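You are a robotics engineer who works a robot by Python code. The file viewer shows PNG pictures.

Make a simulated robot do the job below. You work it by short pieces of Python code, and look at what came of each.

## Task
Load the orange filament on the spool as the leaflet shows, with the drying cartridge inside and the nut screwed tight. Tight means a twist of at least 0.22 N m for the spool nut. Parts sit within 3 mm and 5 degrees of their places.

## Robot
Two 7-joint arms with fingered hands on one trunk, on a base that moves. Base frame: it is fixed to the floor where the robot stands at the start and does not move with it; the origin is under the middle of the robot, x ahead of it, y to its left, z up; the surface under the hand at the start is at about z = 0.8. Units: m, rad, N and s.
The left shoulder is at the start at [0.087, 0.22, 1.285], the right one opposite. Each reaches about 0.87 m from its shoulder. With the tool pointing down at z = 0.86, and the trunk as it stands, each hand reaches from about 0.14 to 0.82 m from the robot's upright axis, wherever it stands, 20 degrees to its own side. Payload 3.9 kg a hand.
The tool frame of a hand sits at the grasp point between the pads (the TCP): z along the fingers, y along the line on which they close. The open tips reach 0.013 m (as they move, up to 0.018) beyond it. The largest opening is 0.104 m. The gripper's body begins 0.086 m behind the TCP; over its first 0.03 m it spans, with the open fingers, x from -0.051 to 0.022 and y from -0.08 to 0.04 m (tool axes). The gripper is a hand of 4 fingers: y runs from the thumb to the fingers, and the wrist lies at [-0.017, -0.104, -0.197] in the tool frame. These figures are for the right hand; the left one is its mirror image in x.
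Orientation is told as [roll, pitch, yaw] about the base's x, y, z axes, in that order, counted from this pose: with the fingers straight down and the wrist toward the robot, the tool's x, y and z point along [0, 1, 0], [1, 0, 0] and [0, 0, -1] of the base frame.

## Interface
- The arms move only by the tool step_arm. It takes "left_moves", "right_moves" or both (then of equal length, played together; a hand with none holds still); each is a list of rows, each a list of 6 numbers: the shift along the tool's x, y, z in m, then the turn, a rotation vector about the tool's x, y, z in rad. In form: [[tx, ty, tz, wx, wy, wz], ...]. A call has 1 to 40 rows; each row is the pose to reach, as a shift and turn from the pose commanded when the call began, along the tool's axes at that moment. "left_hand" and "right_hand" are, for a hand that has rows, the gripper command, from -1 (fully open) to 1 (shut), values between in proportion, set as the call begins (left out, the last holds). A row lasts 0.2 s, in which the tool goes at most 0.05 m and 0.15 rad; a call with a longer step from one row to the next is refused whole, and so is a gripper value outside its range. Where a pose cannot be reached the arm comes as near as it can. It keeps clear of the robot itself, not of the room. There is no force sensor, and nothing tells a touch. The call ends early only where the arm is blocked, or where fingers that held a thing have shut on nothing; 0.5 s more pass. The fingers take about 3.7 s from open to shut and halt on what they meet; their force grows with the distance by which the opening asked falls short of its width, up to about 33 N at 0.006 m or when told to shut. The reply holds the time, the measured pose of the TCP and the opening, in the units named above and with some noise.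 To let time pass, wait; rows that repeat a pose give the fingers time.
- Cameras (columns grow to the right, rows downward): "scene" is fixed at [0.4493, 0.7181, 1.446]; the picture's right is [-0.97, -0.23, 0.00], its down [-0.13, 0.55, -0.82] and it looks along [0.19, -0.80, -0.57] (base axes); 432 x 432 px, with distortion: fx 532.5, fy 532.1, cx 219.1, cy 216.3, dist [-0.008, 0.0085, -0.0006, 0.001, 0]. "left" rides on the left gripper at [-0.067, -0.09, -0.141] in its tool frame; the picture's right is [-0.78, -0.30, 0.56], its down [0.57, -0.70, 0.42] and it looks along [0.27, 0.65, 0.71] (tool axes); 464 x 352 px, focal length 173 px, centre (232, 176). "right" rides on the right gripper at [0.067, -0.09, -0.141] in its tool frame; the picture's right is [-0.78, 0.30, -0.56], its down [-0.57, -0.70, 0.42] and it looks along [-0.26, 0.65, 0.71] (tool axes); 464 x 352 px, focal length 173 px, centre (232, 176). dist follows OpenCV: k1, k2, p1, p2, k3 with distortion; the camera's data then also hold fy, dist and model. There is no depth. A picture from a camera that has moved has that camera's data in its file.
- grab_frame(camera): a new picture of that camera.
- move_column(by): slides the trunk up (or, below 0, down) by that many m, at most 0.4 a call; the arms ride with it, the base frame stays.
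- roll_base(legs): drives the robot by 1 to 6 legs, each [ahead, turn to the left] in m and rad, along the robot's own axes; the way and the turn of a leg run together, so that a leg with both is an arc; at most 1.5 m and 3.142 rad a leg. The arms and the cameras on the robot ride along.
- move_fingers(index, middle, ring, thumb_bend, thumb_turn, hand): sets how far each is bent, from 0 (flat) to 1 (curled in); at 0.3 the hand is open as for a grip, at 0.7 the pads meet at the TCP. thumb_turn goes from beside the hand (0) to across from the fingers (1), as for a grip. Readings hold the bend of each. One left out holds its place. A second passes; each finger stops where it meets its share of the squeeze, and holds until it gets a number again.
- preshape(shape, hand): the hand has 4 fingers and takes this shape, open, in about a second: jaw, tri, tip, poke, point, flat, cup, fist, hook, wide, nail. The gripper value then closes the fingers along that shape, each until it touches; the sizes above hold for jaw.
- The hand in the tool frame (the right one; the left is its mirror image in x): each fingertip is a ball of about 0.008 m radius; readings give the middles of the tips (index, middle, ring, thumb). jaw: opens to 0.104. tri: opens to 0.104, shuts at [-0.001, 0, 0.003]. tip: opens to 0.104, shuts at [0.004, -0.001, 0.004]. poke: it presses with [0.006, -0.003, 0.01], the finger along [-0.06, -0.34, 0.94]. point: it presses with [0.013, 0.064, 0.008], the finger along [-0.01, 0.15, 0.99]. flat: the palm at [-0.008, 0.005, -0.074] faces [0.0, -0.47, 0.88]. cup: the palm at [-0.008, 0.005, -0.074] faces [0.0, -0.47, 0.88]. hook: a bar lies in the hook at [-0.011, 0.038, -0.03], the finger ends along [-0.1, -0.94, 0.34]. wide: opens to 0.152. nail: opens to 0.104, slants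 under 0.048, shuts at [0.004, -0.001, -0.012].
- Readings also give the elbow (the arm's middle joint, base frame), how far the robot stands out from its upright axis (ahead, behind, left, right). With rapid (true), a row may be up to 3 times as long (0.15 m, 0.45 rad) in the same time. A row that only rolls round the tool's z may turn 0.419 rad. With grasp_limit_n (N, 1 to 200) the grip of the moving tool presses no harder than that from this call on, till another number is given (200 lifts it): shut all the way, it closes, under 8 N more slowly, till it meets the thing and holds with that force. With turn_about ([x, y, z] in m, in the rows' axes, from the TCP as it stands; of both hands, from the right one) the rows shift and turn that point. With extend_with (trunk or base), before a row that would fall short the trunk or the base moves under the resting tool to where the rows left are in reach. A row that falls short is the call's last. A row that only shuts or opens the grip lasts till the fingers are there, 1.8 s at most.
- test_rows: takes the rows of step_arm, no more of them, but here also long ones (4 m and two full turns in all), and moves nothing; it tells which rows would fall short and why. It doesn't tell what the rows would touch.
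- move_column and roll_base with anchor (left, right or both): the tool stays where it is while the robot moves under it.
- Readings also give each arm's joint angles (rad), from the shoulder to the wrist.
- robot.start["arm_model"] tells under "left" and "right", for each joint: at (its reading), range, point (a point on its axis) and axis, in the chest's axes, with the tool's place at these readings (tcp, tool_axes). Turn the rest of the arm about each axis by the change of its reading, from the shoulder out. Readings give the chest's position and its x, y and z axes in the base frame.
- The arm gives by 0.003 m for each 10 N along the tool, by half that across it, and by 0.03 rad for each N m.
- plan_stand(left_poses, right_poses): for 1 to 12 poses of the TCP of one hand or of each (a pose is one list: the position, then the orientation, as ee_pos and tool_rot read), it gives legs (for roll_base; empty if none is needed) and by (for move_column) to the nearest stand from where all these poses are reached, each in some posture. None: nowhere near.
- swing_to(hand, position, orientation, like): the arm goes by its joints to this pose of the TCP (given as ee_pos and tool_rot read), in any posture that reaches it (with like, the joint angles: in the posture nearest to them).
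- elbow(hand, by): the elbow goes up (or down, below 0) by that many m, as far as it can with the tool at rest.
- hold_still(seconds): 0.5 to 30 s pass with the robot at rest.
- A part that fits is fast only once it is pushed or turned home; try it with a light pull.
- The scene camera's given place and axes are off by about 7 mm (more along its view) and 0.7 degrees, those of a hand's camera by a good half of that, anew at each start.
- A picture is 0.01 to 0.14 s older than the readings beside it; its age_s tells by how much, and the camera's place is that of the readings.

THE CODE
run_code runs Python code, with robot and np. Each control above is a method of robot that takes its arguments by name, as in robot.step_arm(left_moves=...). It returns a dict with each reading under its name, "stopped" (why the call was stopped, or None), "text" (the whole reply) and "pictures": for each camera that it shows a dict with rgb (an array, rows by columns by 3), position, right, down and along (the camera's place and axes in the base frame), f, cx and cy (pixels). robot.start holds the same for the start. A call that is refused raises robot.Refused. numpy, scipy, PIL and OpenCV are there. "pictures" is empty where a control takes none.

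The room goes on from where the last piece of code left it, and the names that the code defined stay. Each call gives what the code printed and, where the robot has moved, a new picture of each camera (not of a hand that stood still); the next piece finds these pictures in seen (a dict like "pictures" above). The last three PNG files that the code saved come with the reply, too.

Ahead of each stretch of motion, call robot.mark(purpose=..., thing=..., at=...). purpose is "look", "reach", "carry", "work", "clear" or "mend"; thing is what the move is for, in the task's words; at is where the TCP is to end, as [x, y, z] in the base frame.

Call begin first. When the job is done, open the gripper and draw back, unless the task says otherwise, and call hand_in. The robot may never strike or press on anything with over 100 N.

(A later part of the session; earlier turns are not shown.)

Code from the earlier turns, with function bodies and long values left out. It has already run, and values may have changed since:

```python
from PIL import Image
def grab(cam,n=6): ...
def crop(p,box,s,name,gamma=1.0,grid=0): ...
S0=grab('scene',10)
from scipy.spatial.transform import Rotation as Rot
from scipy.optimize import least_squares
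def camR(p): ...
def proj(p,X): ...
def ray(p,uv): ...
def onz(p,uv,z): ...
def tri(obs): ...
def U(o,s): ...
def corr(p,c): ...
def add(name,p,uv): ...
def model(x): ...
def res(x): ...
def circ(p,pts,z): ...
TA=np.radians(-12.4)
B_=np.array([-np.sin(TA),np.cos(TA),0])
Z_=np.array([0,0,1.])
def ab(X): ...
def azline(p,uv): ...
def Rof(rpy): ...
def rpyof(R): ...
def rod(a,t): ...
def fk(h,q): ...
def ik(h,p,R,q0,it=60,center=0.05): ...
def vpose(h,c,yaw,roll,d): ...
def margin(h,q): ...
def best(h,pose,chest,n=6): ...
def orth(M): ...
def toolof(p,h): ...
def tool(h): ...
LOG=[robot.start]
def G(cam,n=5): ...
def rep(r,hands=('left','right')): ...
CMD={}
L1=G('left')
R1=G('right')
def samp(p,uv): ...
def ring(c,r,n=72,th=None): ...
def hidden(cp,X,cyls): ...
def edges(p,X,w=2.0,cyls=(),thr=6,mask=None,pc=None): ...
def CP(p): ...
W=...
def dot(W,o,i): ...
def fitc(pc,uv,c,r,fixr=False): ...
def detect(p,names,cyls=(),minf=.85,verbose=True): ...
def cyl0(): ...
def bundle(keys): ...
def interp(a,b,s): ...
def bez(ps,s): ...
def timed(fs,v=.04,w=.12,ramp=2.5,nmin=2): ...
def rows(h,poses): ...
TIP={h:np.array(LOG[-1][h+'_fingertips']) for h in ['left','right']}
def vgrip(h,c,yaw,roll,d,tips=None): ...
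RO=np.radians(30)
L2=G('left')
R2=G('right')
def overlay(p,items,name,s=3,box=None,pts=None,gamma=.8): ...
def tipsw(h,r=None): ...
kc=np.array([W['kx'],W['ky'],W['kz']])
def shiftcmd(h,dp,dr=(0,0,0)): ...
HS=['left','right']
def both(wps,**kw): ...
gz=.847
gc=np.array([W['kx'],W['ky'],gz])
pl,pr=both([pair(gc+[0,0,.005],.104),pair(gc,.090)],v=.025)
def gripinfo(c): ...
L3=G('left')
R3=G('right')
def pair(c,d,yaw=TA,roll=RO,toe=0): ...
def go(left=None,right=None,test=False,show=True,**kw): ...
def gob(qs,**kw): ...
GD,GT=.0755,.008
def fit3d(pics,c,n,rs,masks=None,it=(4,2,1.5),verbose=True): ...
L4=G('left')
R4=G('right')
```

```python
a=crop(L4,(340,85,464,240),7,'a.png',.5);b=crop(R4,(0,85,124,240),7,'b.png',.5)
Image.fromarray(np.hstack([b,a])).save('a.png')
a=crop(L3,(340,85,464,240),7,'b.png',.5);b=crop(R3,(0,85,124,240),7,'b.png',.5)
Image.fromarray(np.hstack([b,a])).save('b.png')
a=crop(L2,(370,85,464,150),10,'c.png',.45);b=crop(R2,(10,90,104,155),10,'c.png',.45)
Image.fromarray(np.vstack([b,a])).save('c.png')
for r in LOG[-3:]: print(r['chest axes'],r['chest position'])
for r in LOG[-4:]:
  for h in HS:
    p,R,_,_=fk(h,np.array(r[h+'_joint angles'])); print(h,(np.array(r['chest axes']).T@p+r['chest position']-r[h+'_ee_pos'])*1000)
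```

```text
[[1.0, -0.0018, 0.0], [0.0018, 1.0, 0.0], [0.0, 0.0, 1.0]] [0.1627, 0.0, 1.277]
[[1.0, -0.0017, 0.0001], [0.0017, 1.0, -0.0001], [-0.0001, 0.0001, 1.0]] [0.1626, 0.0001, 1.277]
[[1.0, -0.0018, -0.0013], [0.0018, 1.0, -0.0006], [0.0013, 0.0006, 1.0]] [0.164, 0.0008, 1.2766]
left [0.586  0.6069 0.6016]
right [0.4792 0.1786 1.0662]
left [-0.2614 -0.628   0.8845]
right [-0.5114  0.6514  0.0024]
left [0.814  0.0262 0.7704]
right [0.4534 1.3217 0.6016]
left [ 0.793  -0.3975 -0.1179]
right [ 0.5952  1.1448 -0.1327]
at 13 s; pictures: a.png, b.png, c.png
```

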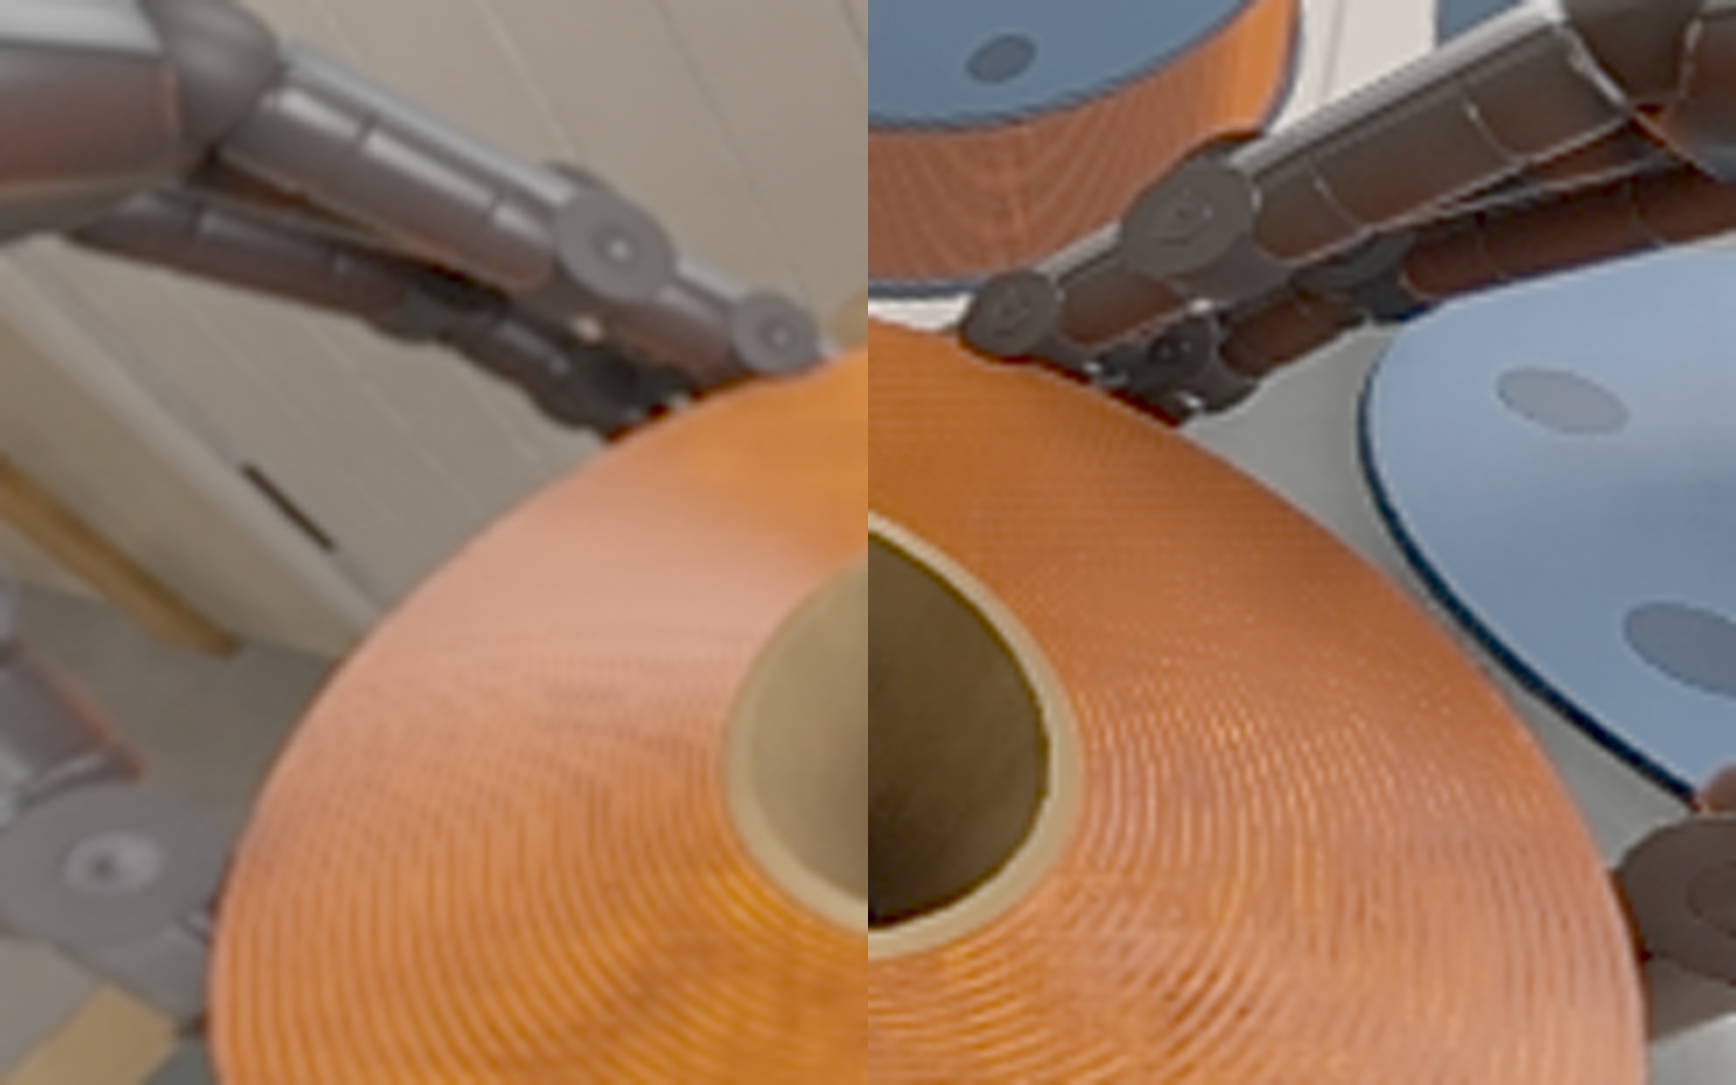

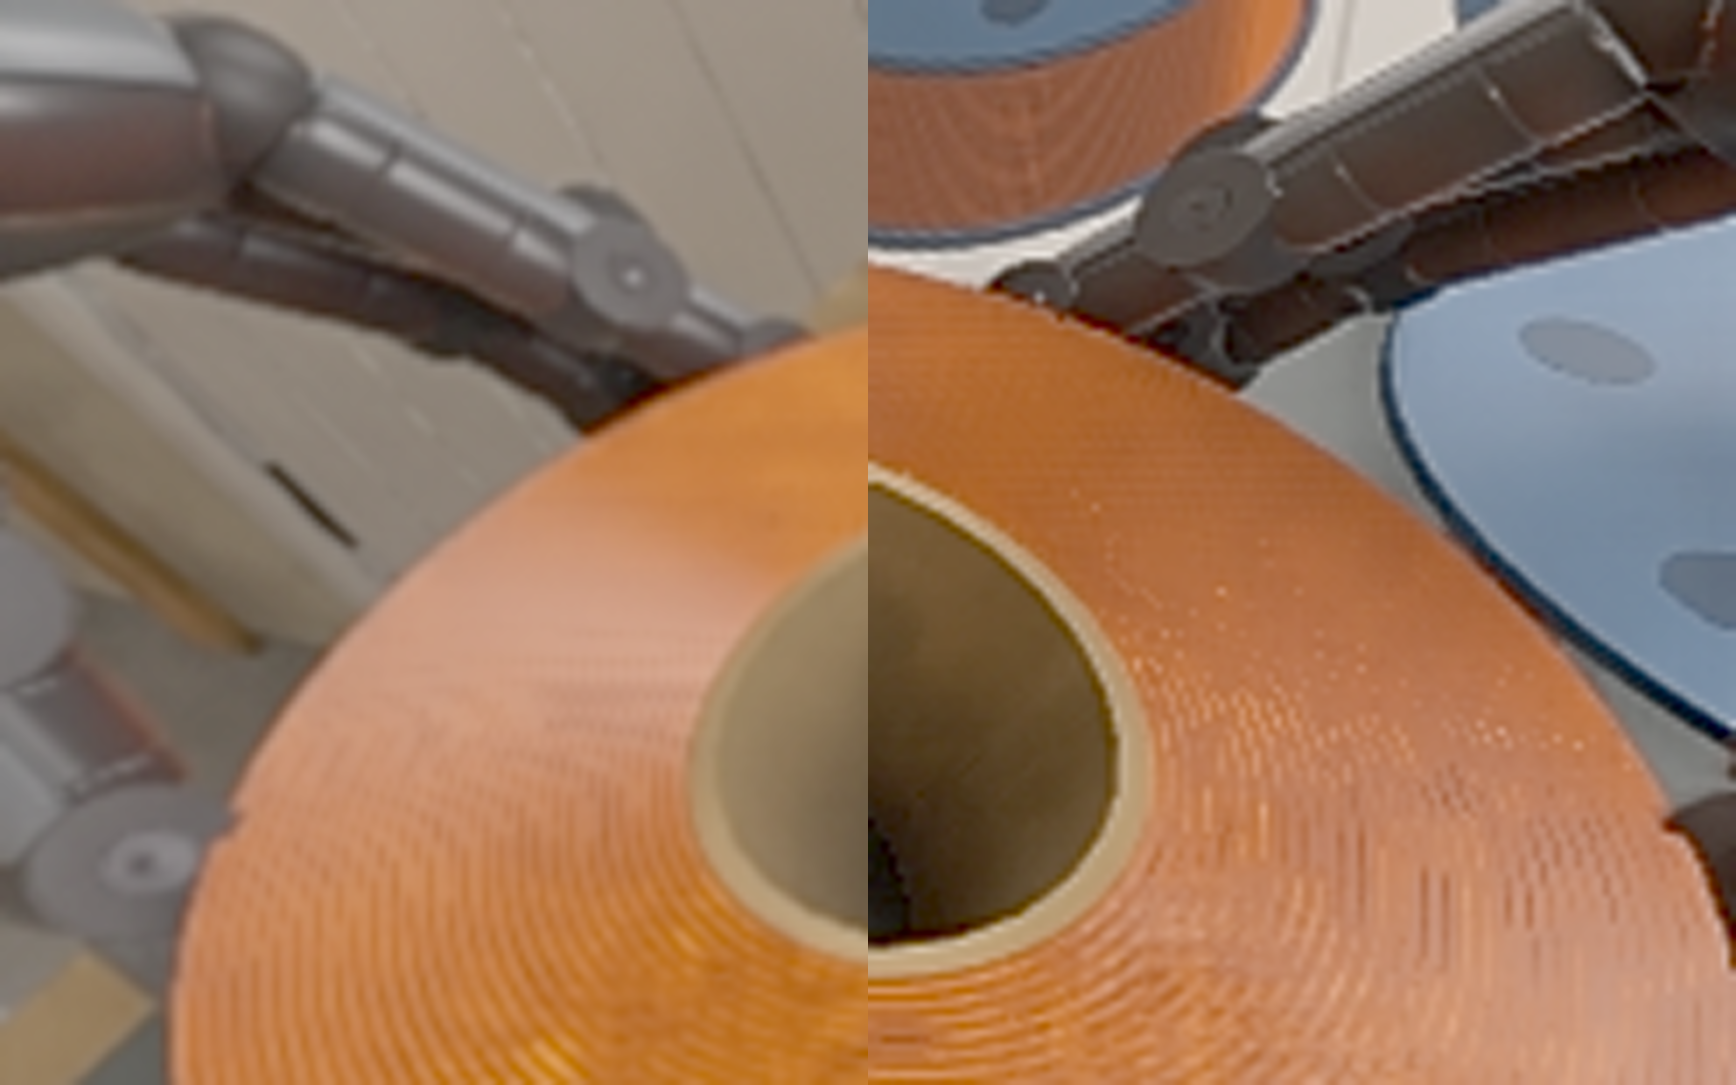

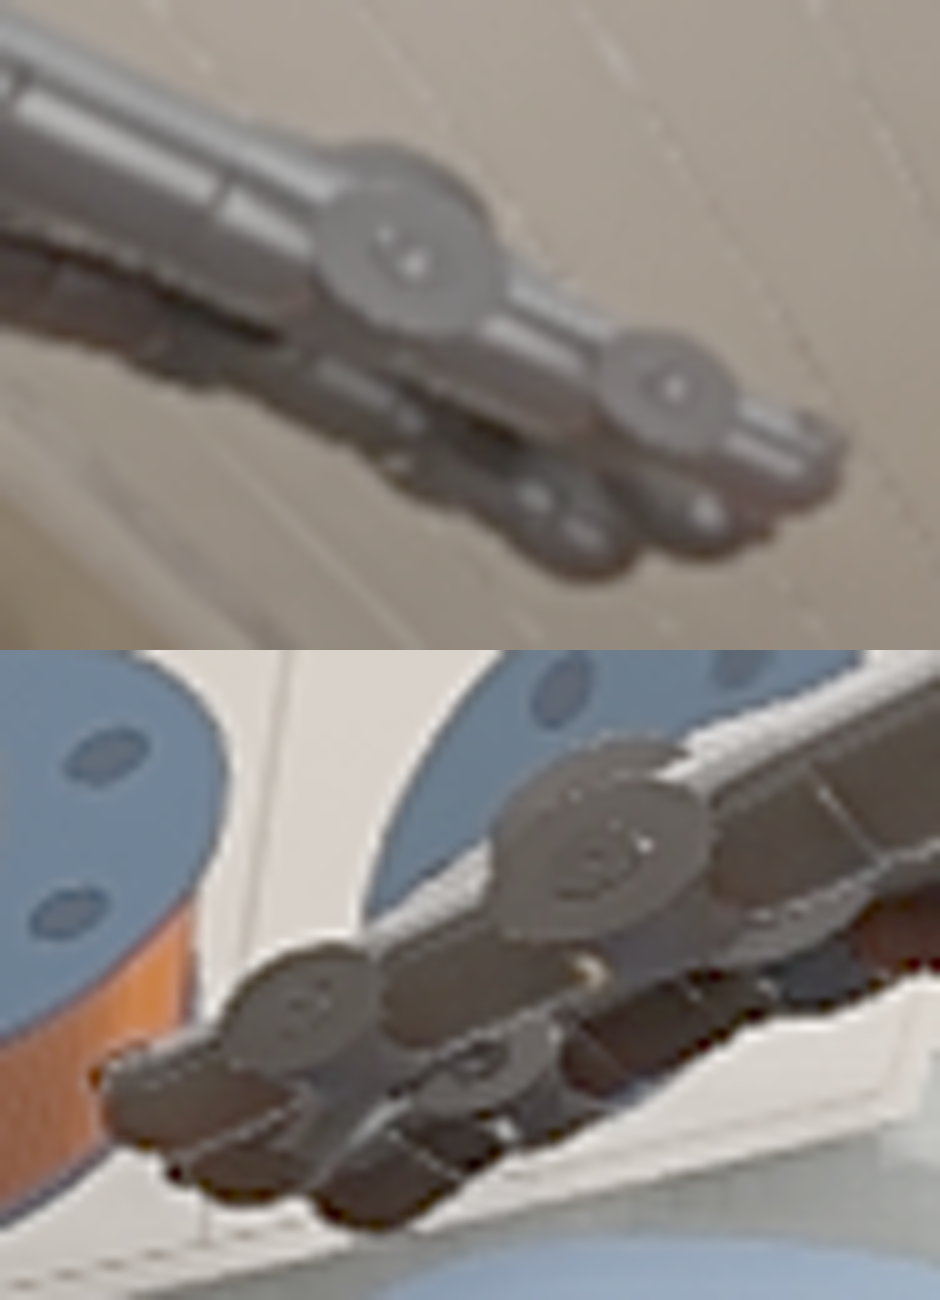

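```python
def jac(h,q):
    pp,RR,Pj,Ax=fk(h,np.array(q)); return np.r_[np.cross(Ax,pp-Pj).T,Ax.T]
for Kj in [np.array([1000]*7),np.array([1500,1500,1000,1000,400,400,40])]:
    print(Kj)
    for h in HS:
        for r in [LOG[0],LOG[-1]]:
            J=jac(h,r[h+'_joint angles']); Cc=J@np.diag(1/Kj)@J.T; print(h,(np.diag(Cc)*1000).round(2))
        sg=1 if h=='left' else -1
        print('  10N out',(Cc@np.r_[sg*10*B_,0,0,0]*1000).round(1),' 5N down',(Cc@np.r_[0,0,-5,0,0,0]*1000).round(1))
```

```text
[1000 1000 1000 1000 1000 1000 1000]
left [0.15 0.28 0.36 1.7  2.56 2.74]
left [0.33 0.54 0.48 2.31 2.97 1.73]
  10N out [ 0.9  5.3  0.1  7.6 -0.9  5.8]  5N down [-1.8  0.3 -2.4  0.7  5.   0.3]
right [0.2  0.39 0.28 2.73 1.68 2.59]
right [0.34 0.53 0.49 2.75 2.02 2.23]
  10N out [ 1.3 -4.7 -3.  -7.9  1.9 -6.4]  5N down [-0.8 -1.4 -2.5 -3.3  3.5 -1.3]
[1500 1500 1000 1000  400  400   40]
left [ 0.19  0.32  0.34 11.19  3.7  18.44]
left [ 0.33  0.5   0.44 10.08  9.01 14.25]
  10N out [ 1.1  4.9 -0.1 11.  -4.6  0.9]  5N down [-1.6  0.4 -2.2  2.9  3.6 -2.4]
right [ 0.19  0.47  0.22 12.56  1.48 19.3 ]
right [ 0.32  0.48  0.46 14.42  4.01 14.91]
  10N out [  1.   -4.3  -2.7 -12.5   1.   -3.1]  5N down [-0.8 -1.2 -2.3 -5.1  3.4  0.8]
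at 13 s; pictures: none, as the robot has not moved
```

```python
def pair2(c,d,toe,dzr=0,dzl=0,**kw):
    q=pair(c,d,toe=toe,**kw); q['right']=(q['right'][0]+[0,0,dzr],q['right'][1]); q['left']=(q['left'][0]+[0,0,dzl],q['left'][1]); return q
robot.mark(purpose='mend',thing='orange filament',at=[.733,.262,.846])
qs=[pair2(gc+[0,0,.011],.0755,.008),pair2(gc+[0,0,.004],.0755,.008),pair2(gc,.078,.006),pair2(gc,.081,0),pair2(gc,.078,-.008,.001),pair2(gc,.073,-.008,.003),pair2(gc,.0675,-.008,.005)]
r=gob(qs)
L5=G('left');R5=G('right'); x=fit3d([L5,R5],kc,Z_,[.0405,.095]); gripinfo(x[:3]); print(r['chest axes'])
```

```text
t 15.3 stopped None chest [0.1616, 0.0013, 1.2759]
left pos [0.7367 0.2724 0.8508] rpy [-29.54   2.47  -5.81] w 0.0913 bend [0.33, 0.3, 0.3, 0.4, 0.98]
   err mm [ 3.7 12.4  5.4] rot mrad [ 7.4  3.5 23.7] read [0.7382, 0.2738, 0.85] [-0.516, 0.04, -0.101]
   tips [[-0.0122, 0.0569, 0.0034], [0.0105, 0.06, 0.0035], [0.0346, 0.0606, -0.0003], [0.0011, -0.0589, 0.0011]]
   q [0.251, 0.995, -0.56, 1.63, 1.316, -0.646, 0.325] elbow [0.3212, 0.4549, 1.1206]
right pos [0.7022 0.105  0.8487] rpy [ 29.42   1.92 -18.97] w 0.091 bend [0.33, 0.3, 0.3, 0.4, 0.98]
   err mm [  1.  -11.   -1.8] rot mrad [ -7.9   7.5 -26.9] read [0.7024, 0.1052, 0.8485] [0.513, 0.034, -0.331]
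   tips [[0.0124, 0.0557, 0.0029], [-0.01, 0.0594, 0.0042], [-0.0352, 0.0604, 0.0001], [-0.0011, -0.0611, -0.0005]]
   q [0.522, 0.288, -1.18, 1.536, -0.12, -1.068, 1.957] elbow [0.3958, -0.2662, 1.0352]
centre [0.7209 0.1876 0.8673] tilt deg [ 0.   -0.02] r [0.0406 0.095 ] med mm 0.22 322
left r [ 98.  100.6] z [0.8514 0.8517] defl [[0.3, -2.2, 0.7], [1.0, 1.4, 0.3]]
right r [97.2 99.8] z [0.8506 0.8506] defl [[0.5, -3.0, -0.3], [-1.5, -1.6, -1.0]]
[[1.0, -0.0017, 0.0007], [0.0017, 1.0, -0.0003], [-0.0007, 0.0003, 1.0]]
at 16 s; pictures: scene, right, left
```

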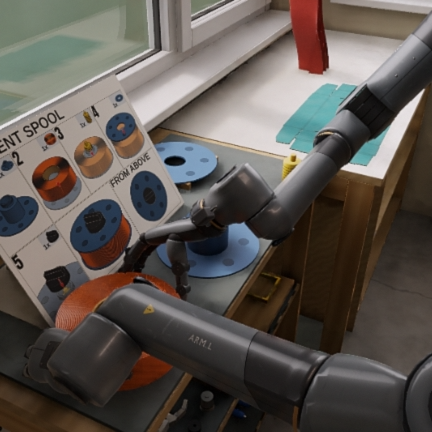

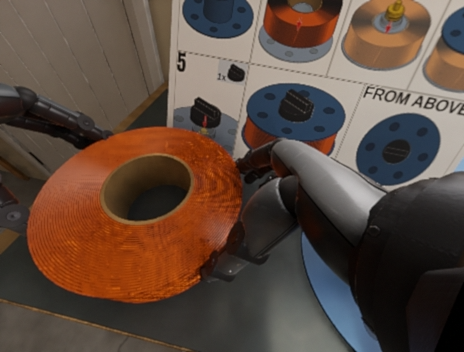

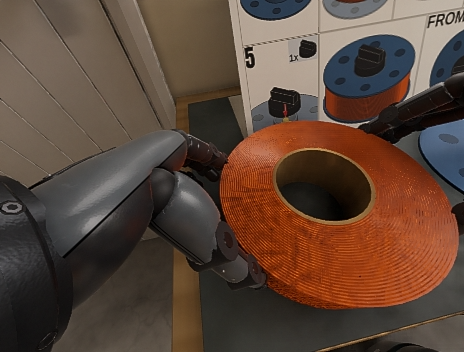

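```python
def shiftq(dp,dl=(0,0,0),dr=(0,0,0)): return {'left':(CMD['left'][0]+dp+np.array(dl),CMD['left'][1]),'right':(CMD['right'][0]+dp+np.array(dr),CMD['right'][1])}
robot.mark(purpose='carry',thing='orange filament',at=[.675,.003,.853])
r=gob([shiftq(Z_*z) for z in (.002,.006,.012,.016)])
L6=G('left');R6=G('right'); x=fit3d([L6,R6],x[:3]+[0,0,.012],Z_,[.0405,.095],it=(6,4,2,1.5)); gripinfo(x[:3]); print(r['chest axes'])
```

```text
t 17.6 stopped None chest [0.1647, 0.0011, 1.2783]
left pos [0.7379 0.272  0.861 ] rpy [-29.23   2.48  -5.31] w 0.0915 bend [0.33, 0.3, 0.3, 0.39, 0.98]
   err mm [ 4.9 12.  -0.4] rot mrad [12.8  3.1 32.3] read [0.7375, 0.2727, 0.8603] [-0.512, 0.045, -0.092]
   tips [[-0.0122, 0.0569, 0.0034], [0.0105, 0.06, 0.0035], [0.0346, 0.0606, -0.0003], [0.0003, -0.0604, 0.0009]]
   q [0.237, 1.019, -0.545, 1.677, 1.286, -0.653, 0.377] elbow [0.3159, 0.4579, 1.126]
right pos [0.7025 0.1048 0.859 ] rpy [ 28.93   1.92 -18.74] w 0.0909 bend [0.34, 0.3, 0.3, 0.4, 0.98]
   err mm [  1.3 -11.1  -7.6] rot mrad [-16.1  10.1 -22.7] read [0.7034, 0.1058, 0.8595] [0.508, 0.03, -0.329]
   tips [[0.0116, 0.0552, 0.0041], [-0.01, 0.0594, 0.0042], [-0.0352, 0.0604, 0.0001], [-0.0011, -0.0611, -0.0005]]
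   q [0.529, 0.295, -1.168, 1.573, -0.106, -1.103, 1.932] elbow [0.3976, -0.2681, 1.0378]
centre [0.7221 0.1869 0.8768] tilt deg [-0.09  0.15] r [0.0406 0.0949] med mm 0.21 277
left r [ 98.3 101.2] z [0.8614 0.8626] defl [[0.3, -2.2, 0.7], [0.2, -0.1, 0.1]]
right r [95.1 99.2] z [0.8606 0.8623] defl [[-0.3, -3.5, 0.9], [-1.5, -1.6, -1.0]]
[[1.0, -0.0019, -0.0015], [0.0019, 1.0, -0.0006], [0.0015, 0.0006, 1.0]]
at 19 s; pictures: scene, right, left
```

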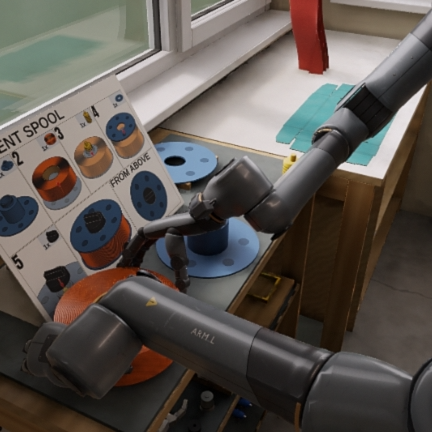

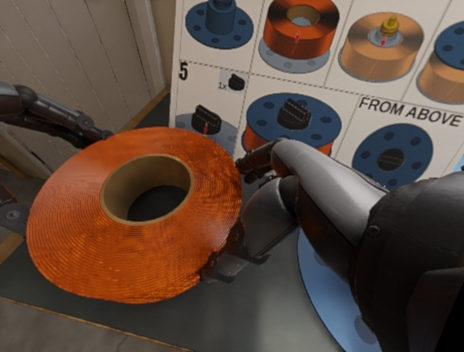

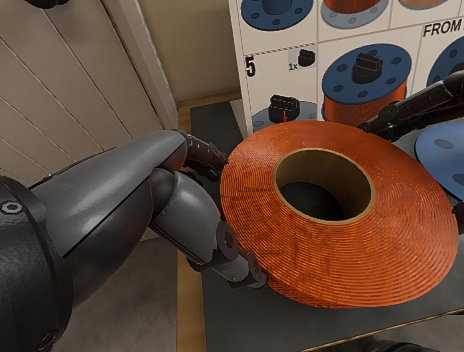

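```python
KJ=np.array([1200,1200,1000,1000,600,600,100.])
def sag(h,q,Pn,Wn):
    J=jac(h,q); sg=1 if h=='left' else -1
    return (J@np.diag(1/KJ)@J.T@np.r_[sg*Pn*B_-Wn*Z_,0,0,0])[:3]
D=np.array([W['sx'],W['sy'],.958])-x[:3]; ch=np.array(r['chest position']); comp={}
for h in HS:
    q0=np.array(r[h+'_joint angles']); q1,e,_=ik(h,CMD[h][0]+D-ch,CMD[h][1],q0,center=0)
    comp[h]=sag(h,q0,23,6)-sag(h,q1,23,6); print(h,sag(h,q0,23,6),sag(h,q1,23,6),q1)
up=np.array([0,0,D[2]+.004])
def carry(h,s):
    p=bez([(np.zeros(3),np.eye(3)),(up*1.15,np.eye(3)),(up+[D[0]*.05,D[1]*.05,0],np.eye(3)),(D,np.eye(3))],s)[0]
    return (CMD[h][0]+p+comp[h]*(p[1]/D[1]),CMD[h][1])
pl,pr=timed([lambda s,h=h:carry(h,s) for h in HS],v=.022,ramp=3.5)
for p,_ in pl:
    c=x[:3]+p-CMD['left'][0]; print(round(np.hypot(c[0]-W['sx'],c[1]-W['sy']),3),round(c[2]-.058,3),end=' | ')
go(pl,pr,test=True)
```

```text
left [ 0.0003  0.0122 -0.0028] [ 0.0037  0.01   -0.006 ] [ 0.318   0.6189 -0.8114  2.0737  0.4108 -1.0291  1.1552]
right [ 0.0017 -0.0118 -0.0092] [-0.0004 -0.0088 -0.007 ] [ 0.0844  1.2088 -0.7857  2.3419  0.1478 -0.8685  1.83  ]
0.275 0.823 | 0.275 0.833 | 0.274 0.85 | 0.27 0.87 | 0.259 0.888 | 0.24 0.897 | 0.22 0.901 | 0.199 0.903 | 0.178 0.904 | 0.157 0.904 | 0.136 0.904 | 0.115 0.904 | 0.094 0.904 | 0.074 0.904 | 0.053 0.904 | 0.032 0.903 | 0.016 0.903 | 0.007 0.903 | 0.004 0.903 | 19 every row is in reach
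left fingertips at the last pose, as now bent (base frame): [[0.721, -0.024, 0.947], [0.726, -0.005, 0.935], [0.728, 0.018, 0.926], [0.607, 0.002, 0.948]]
right fingertips at the last pose, as now bent (base frame): [[0.696, -0.159, 0.947], [0.694, -0.179, 0.935], [0.687, -0.201, 0.926], [0.581, -0.136, 0.947]]
at 21 s; pictures: scene
```

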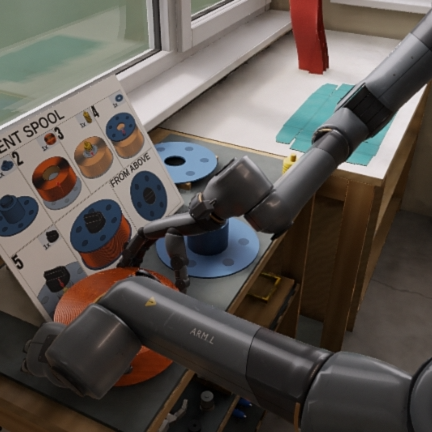

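```python
x2=fit3d([G('left',2),G('right',2)],x[:3],Z_,[.0405,.095])
assert x2[2]>x[2]-.0015 and np.abs(x2[3:5]).max()<.02
for h in HS: comp[h][1]*=.5
pl,pr=timed([lambda s,h=h:carry(h,s) for h in HS],v=.022,ramp=3.5)
r=go(pl,pr)
L7=G('left',3);R7=G('right',3);S7=G('scene',3); x=fit3d([L7,R7],x[:3]+D,Z_,[.0405,.095],it=(6,4,2,1.5)); gripinfo(x[:3])
```

```text
centre [0.7229 0.1876 0.8746] tilt deg [0.11 0.25] r [0.0412 0.0965] med mm 0.27 317
Traceback (most recent call last):
  File "code25", line 3, in <module>
    assert x2[2]>x[2]-.0015 and np.abs(x2[3:5]).max()<.02
           ^^^^^^^^^^^^^^^^^^^^^^^^^^^^^^^^^^^^^^^^^^^^^^
AssertionError
at 23 s; pictures: none, as the robot has not moved
```

```python
def fitrel(p,c,rs,it=(3,1.5),n=Z_):
    x=np.r_[c,n[0]/n[2],n[1]/n[2]]; t=np.linspace(0,2*np.pi,96,endpoint=False); pc=CP(p); cp=pc['position']
    for w in it:
        nn=np.array([x[3],x[4],1.]);nn/=np.linalg.norm(nn);e1=np.cross([0,1,0],nn);e1/=np.linalg.norm(e1);e2=np.cross(nn,e1);ds=[];rr=[]
        for r_ in rs:
            uv,ok=edges(p,x[:3]+r_*(np.outer(np.cos(t),e1)+np.outer(np.sin(t),e2)),w,thr=8,pc=pc)
            if len(uv)>5: ds.append(ray(pc,uv));rr+=[r_]*len(uv)
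        d=np.concatenate(ds);rr=np.array(rr)
        def res(y):
            nn=np.array([y[3],y[4],1.]);Q=cp+(((y[:3]-cp)@nn)/(d@nn))[:,None]*d;return np.linalg.norm(Q-y[:3],axis=1)-rr
        x=least_squares(res,x,loss='cauchy',f_scale=.0005,x_scale=.001,max_nfev=15).x
    tp,R=toolof(p,p['cam']); print(p['cam'],'c',x[:3],'tilt',np.degrees(x[3:]).round(2),'in tool mm',(R.T@(x[:3]-tp)*1000).round(2))
    return x
La,Ra=G('left',1),G('right',1)
for p in [L5,L6,La,R5,R6,Ra]: fitrel(p,x[:3]-([0,0,.0095] if p is L5 or p is R5 else 0),[.0406,.095])
```

```text
left c [0.7207 0.1878 0.8674] tilt [ 0.03 -0.11] in tool mm [-82.79  -8.47  28.18]
left c [0.7222 0.1869 0.8768] tilt [-0.16  0.07] in tool mm [-82.84  -8.21  28.59]
left c [0.7215 0.1894 0.8771] tilt [0.04 0.06] in tool mm [-83.11  -7.95  28.44]
right c [0.7222 0.188  0.866 ] tilt [-0.33 -0.21] in tool mm [82.44 -9.15 27.09]
right c [0.721  0.1883 0.8755] tilt [-0.25 -0.05] in tool mm [82.17 -9.64 27.04]
right c [0.7224 0.187  0.8758] tilt [-0.09  0.05] in tool mm [82.8  -9.33 27.14]
at 25 s; pictures: none, as the robot has not moved
```

```python
for h in HS: comp[h][1]*=.5
pl,pr=timed([lambda s,h=h:carry(h,s) for h in HS],v=.022,ramp=3.5)
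r=go(pl,pr)
L7=G('left',3);R7=G('right',3);S7=G('scene',3)
KT={'left':np.array([-.083,-.008,.0285]),'right':np.array([.0825,-.0094,.0271])}
def coil(p):
    tp,R=toolof(p,p['cam']); return fitrel(p,tp+R@KT[p['cam']],[.0406,.095],it=(4,2.5,1.5))
xs=[coil(p) for p in (L7,R7)]
```

```text
t 31.0 stopped None chest [0.1628, -0.0011, 1.2768]
left pos [0.6715 0.0062 0.9427] rpy [-28.86   2.58  -5.35] w 0.0916 bend [0.33, 0.3, 0.3, 0.38, 0.98]
   err mm [ 7.3 12.7 -3.1] rot mrad [19.4  4.1 31.2] read [0.6723, 0.0057, 0.9433] [-0.503, 0.045, -0.094]
   tips [[-0.0122, 0.0553, 0.0034], [0.0105, 0.06, 0.0035], [0.0346, 0.0606, -0.0003], [0.0003, -0.0604, 0.0009]]
   q [0.326, 0.66, -0.806, 2.084, 0.414, -1.038, 1.189] elbow [0.3476, 0.3752, 1.0574]
right pos [ 0.6383 -0.1618  0.9409] rpy [ 29.05   1.84 -18.13] w 0.0912 bend [0.34, 0.3, 0.3, 0.4, 0.98]
   err mm [ 0.5 -8.7 -4.6] rot mrad [-14.6   8.1 -12.2] read [0.6403, -0.1636, 0.9419] [0.51, 0.031, -0.318]
   tips [[0.0116, 0.0552, 0.0041], [-0.01, 0.0594, 0.0042], [-0.0352, 0.0604, 0.0001], [0.0003, -0.0612, 0.0009]]
   q [0.037, 1.155, -0.721, 2.321, 0.171, -0.89, 1.751] elbow [0.2632, -0.4777, 1.1449]
left c [ 0.6562 -0.0792  0.9584] tilt [0.2  0.01] in tool mm [-83.18  -8.19  28.33]
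right c [ 0.656  -0.0779  0.9579] tilt [-0.17 -0.08] in tool mm [82.79 -9.62 26.99]
at 32 s; pictures: scene, right, left
```

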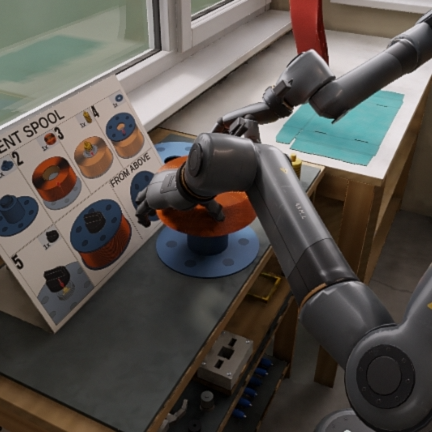

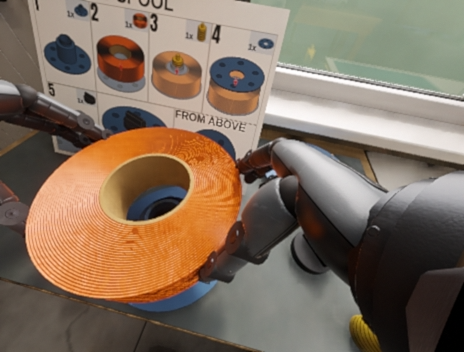

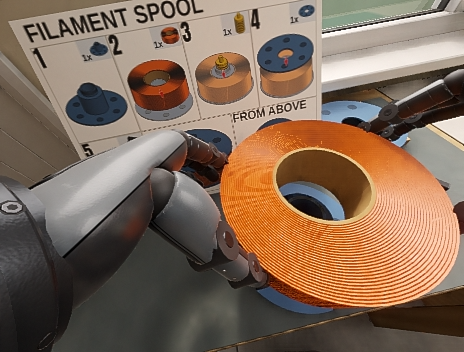

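```python
def slide(dp,fr=(.15,.5,.85,1),**kw): return gob([shiftq(np.array(dp)*f) for f in fr],**kw)
r=slide([.0005,-.002,-.0255],show=False)
L8=G('left',3);R8=G('right',3);S8=G('scene',3)
xs=[coil(p) for p in (L8,R8)]
sp=np.array([W['sx'],W['sy'],0])
its=[(sp+Z_*W['nz'],.021),(sp+Z_*W['nz'],.025),(sp+Z_*.8705,.04),(sp+Z_*W['sz'],.1)]
overlay(L8,its+[(xs[0][:3]-Z_*.058,.0406)],'a.png',10,(265,140,385,230),gamma=.6)
overlay(R8,its+[(xs[1][:3]-Z_*.058,.0406)],'b.png',10,(88,140,208,230),gamma=.6)
overlay(S8,its+[(xs[1][:3]-Z_*.058,.095)],'c.png',9,(145,180,275,290),gamma=.6)
```

```text
left c [ 0.6557 -0.082   0.9313] tilt [ 0.16 -0.63] in tool mm [-82.98  -8.1   29.12]
right c [ 0.6565 -0.0823  0.9326] tilt [-0.27 -0.62] in tool mm [82.86 -9.85 25.92]
at 35 s; pictures: scene, right, left, a.png, b.png, c.png
```

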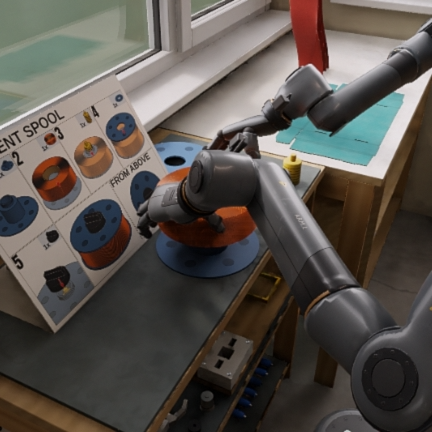

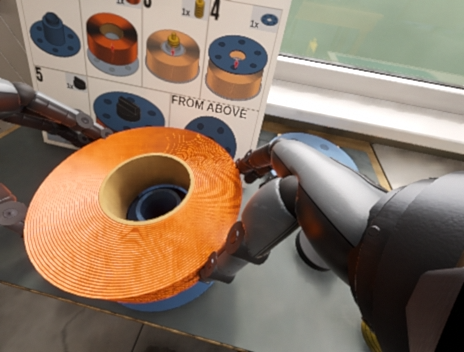

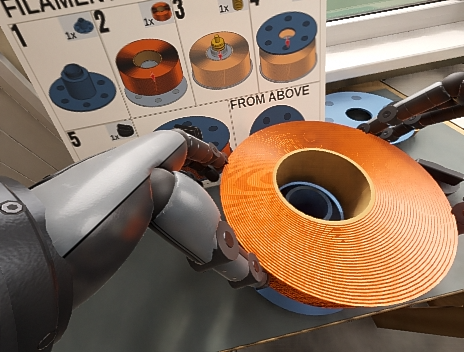

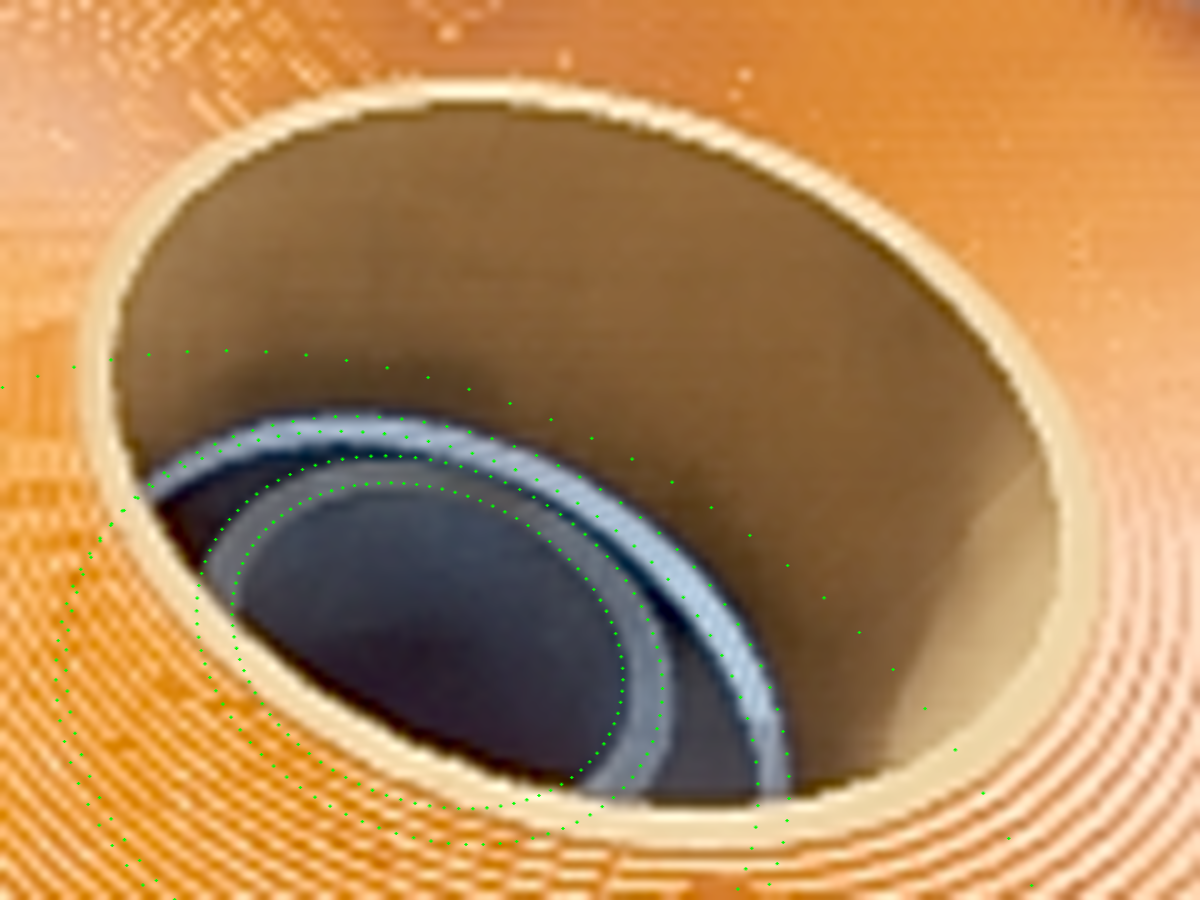

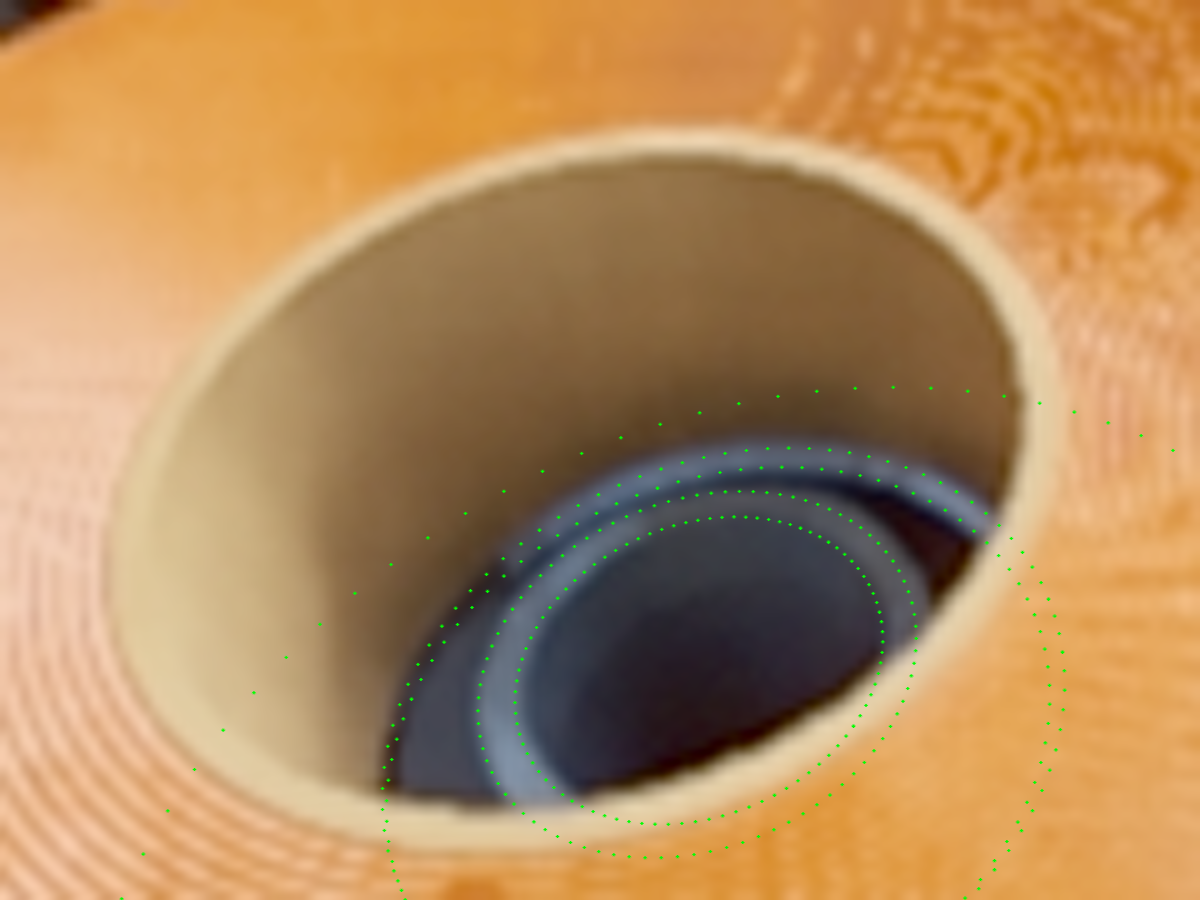

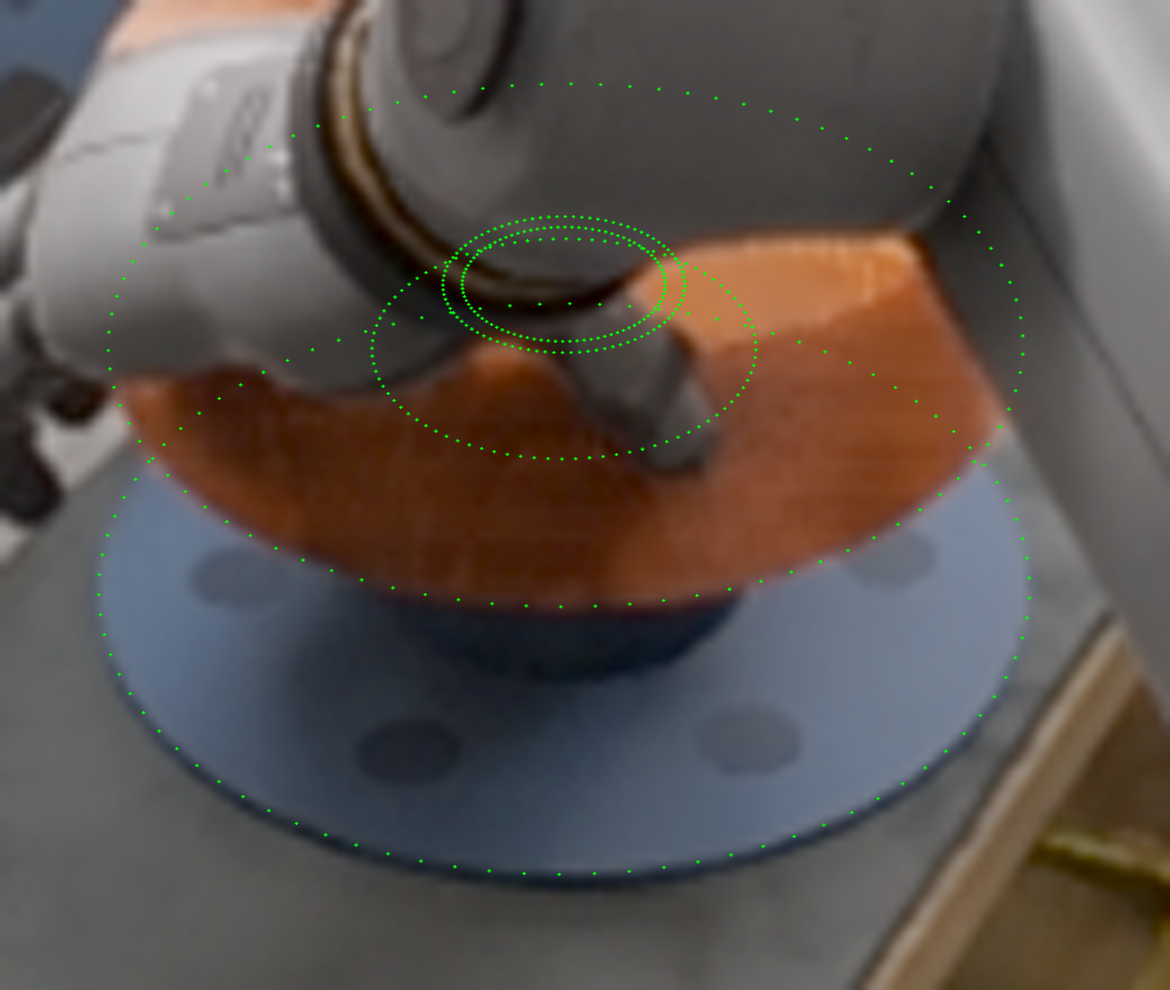

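```python
def fitz(p,c,r,cy=(),sel=None,it=(2,1.2),fixr=True,mask=None,thr=5):
    c=np.array(c,float)
    for w in it:
        X=ring(c,r,120); uv,ok=edges(p,X,w,cy,thr=thr,mask=mask)
        if sel is not None: uv=uv[sel(X[ok])]
        s,e=fitc(CP(p),uv,c,r,fixr); c[:2]=s[:2]
        if not fixr: r=s[2]
    return np.r_[c[:2],r,e*1000,len(uv)]
for p,xx in zip((L8,R8),xs):
    cp=CP(p)['position']
    def sel(X):
        Q=X+((xx[2]-X[:,2])/(cp[2]-X[:,2]))[:,None]*(cp-X); return np.hypot(*(Q-xx[:3])[:,:2].T)<.038
    kb=xx[:3]-.058*np.array([xx[3],xx[4],1])
    print(p['cam'],'kb pred',kb,'fit',fitz(p,kb,.0406,sel=sel))
    print('  bore',fitz(p,sp+Z_*W['nz'],.021,sel=sel),'neck',fitz(p,sp+Z_*W['nz'],.0253,sel=sel,it=(1.3,1.2)),'sh',fitz(p,sp+Z_*.8705,.039,sel=sel,it=(1.2,1.2)))
print(fitz(S0,sp+Z_*W['sz'],.039,cy=[(W['sx'],W['sy'],.038,.81,.87)],fixr=False),fitz(L1,sp+Z_*.8705,.04,fixr=False),fitz(L1,sp+Z_*W['nz'],.025,fixr=False,it=(1,1)))
crop(L1,(355,180,435,250),14,'a.png',.7);crop(S0,(180,195,235,260),16,'b.png',.6);crop(R1,(0,90,60,175),12,'c.png',.7);
```

```text
left kb pred [ 0.6556 -0.0814  0.8733] fit [ 0.6558 -0.0817  0.0406  0.1357 48.    ]
  bore [ 0.6555 -0.0807  0.021   0.1052 70.    ] neck [ 0.6563 -0.0819  0.0253  0.3981 59.    ] sh [ 0.6557 -0.0807  0.039   0.1214 47.    ]
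right kb pred [ 0.6568 -0.0816  0.8746] fit [ 0.6574 -0.0814  0.0406  0.1658 49.    ]
  bore [ 0.657  -0.0814  0.021   0.0927 73.    ] neck [ 0.6578 -0.081   0.0253  0.3693 57.    ] sh [ 0.6573 -0.0804  0.039   0.114  34.    ]
[ 0.6565 -0.0803  0.0396  0.1741 69.    ] [  0.6565  -0.0804   0.04     0.1347 117.    ] [  0.6561  -0.0799   0.0258   0.2118 118.    ]
at 35 s; pictures: a.png, b.png, c.png
```

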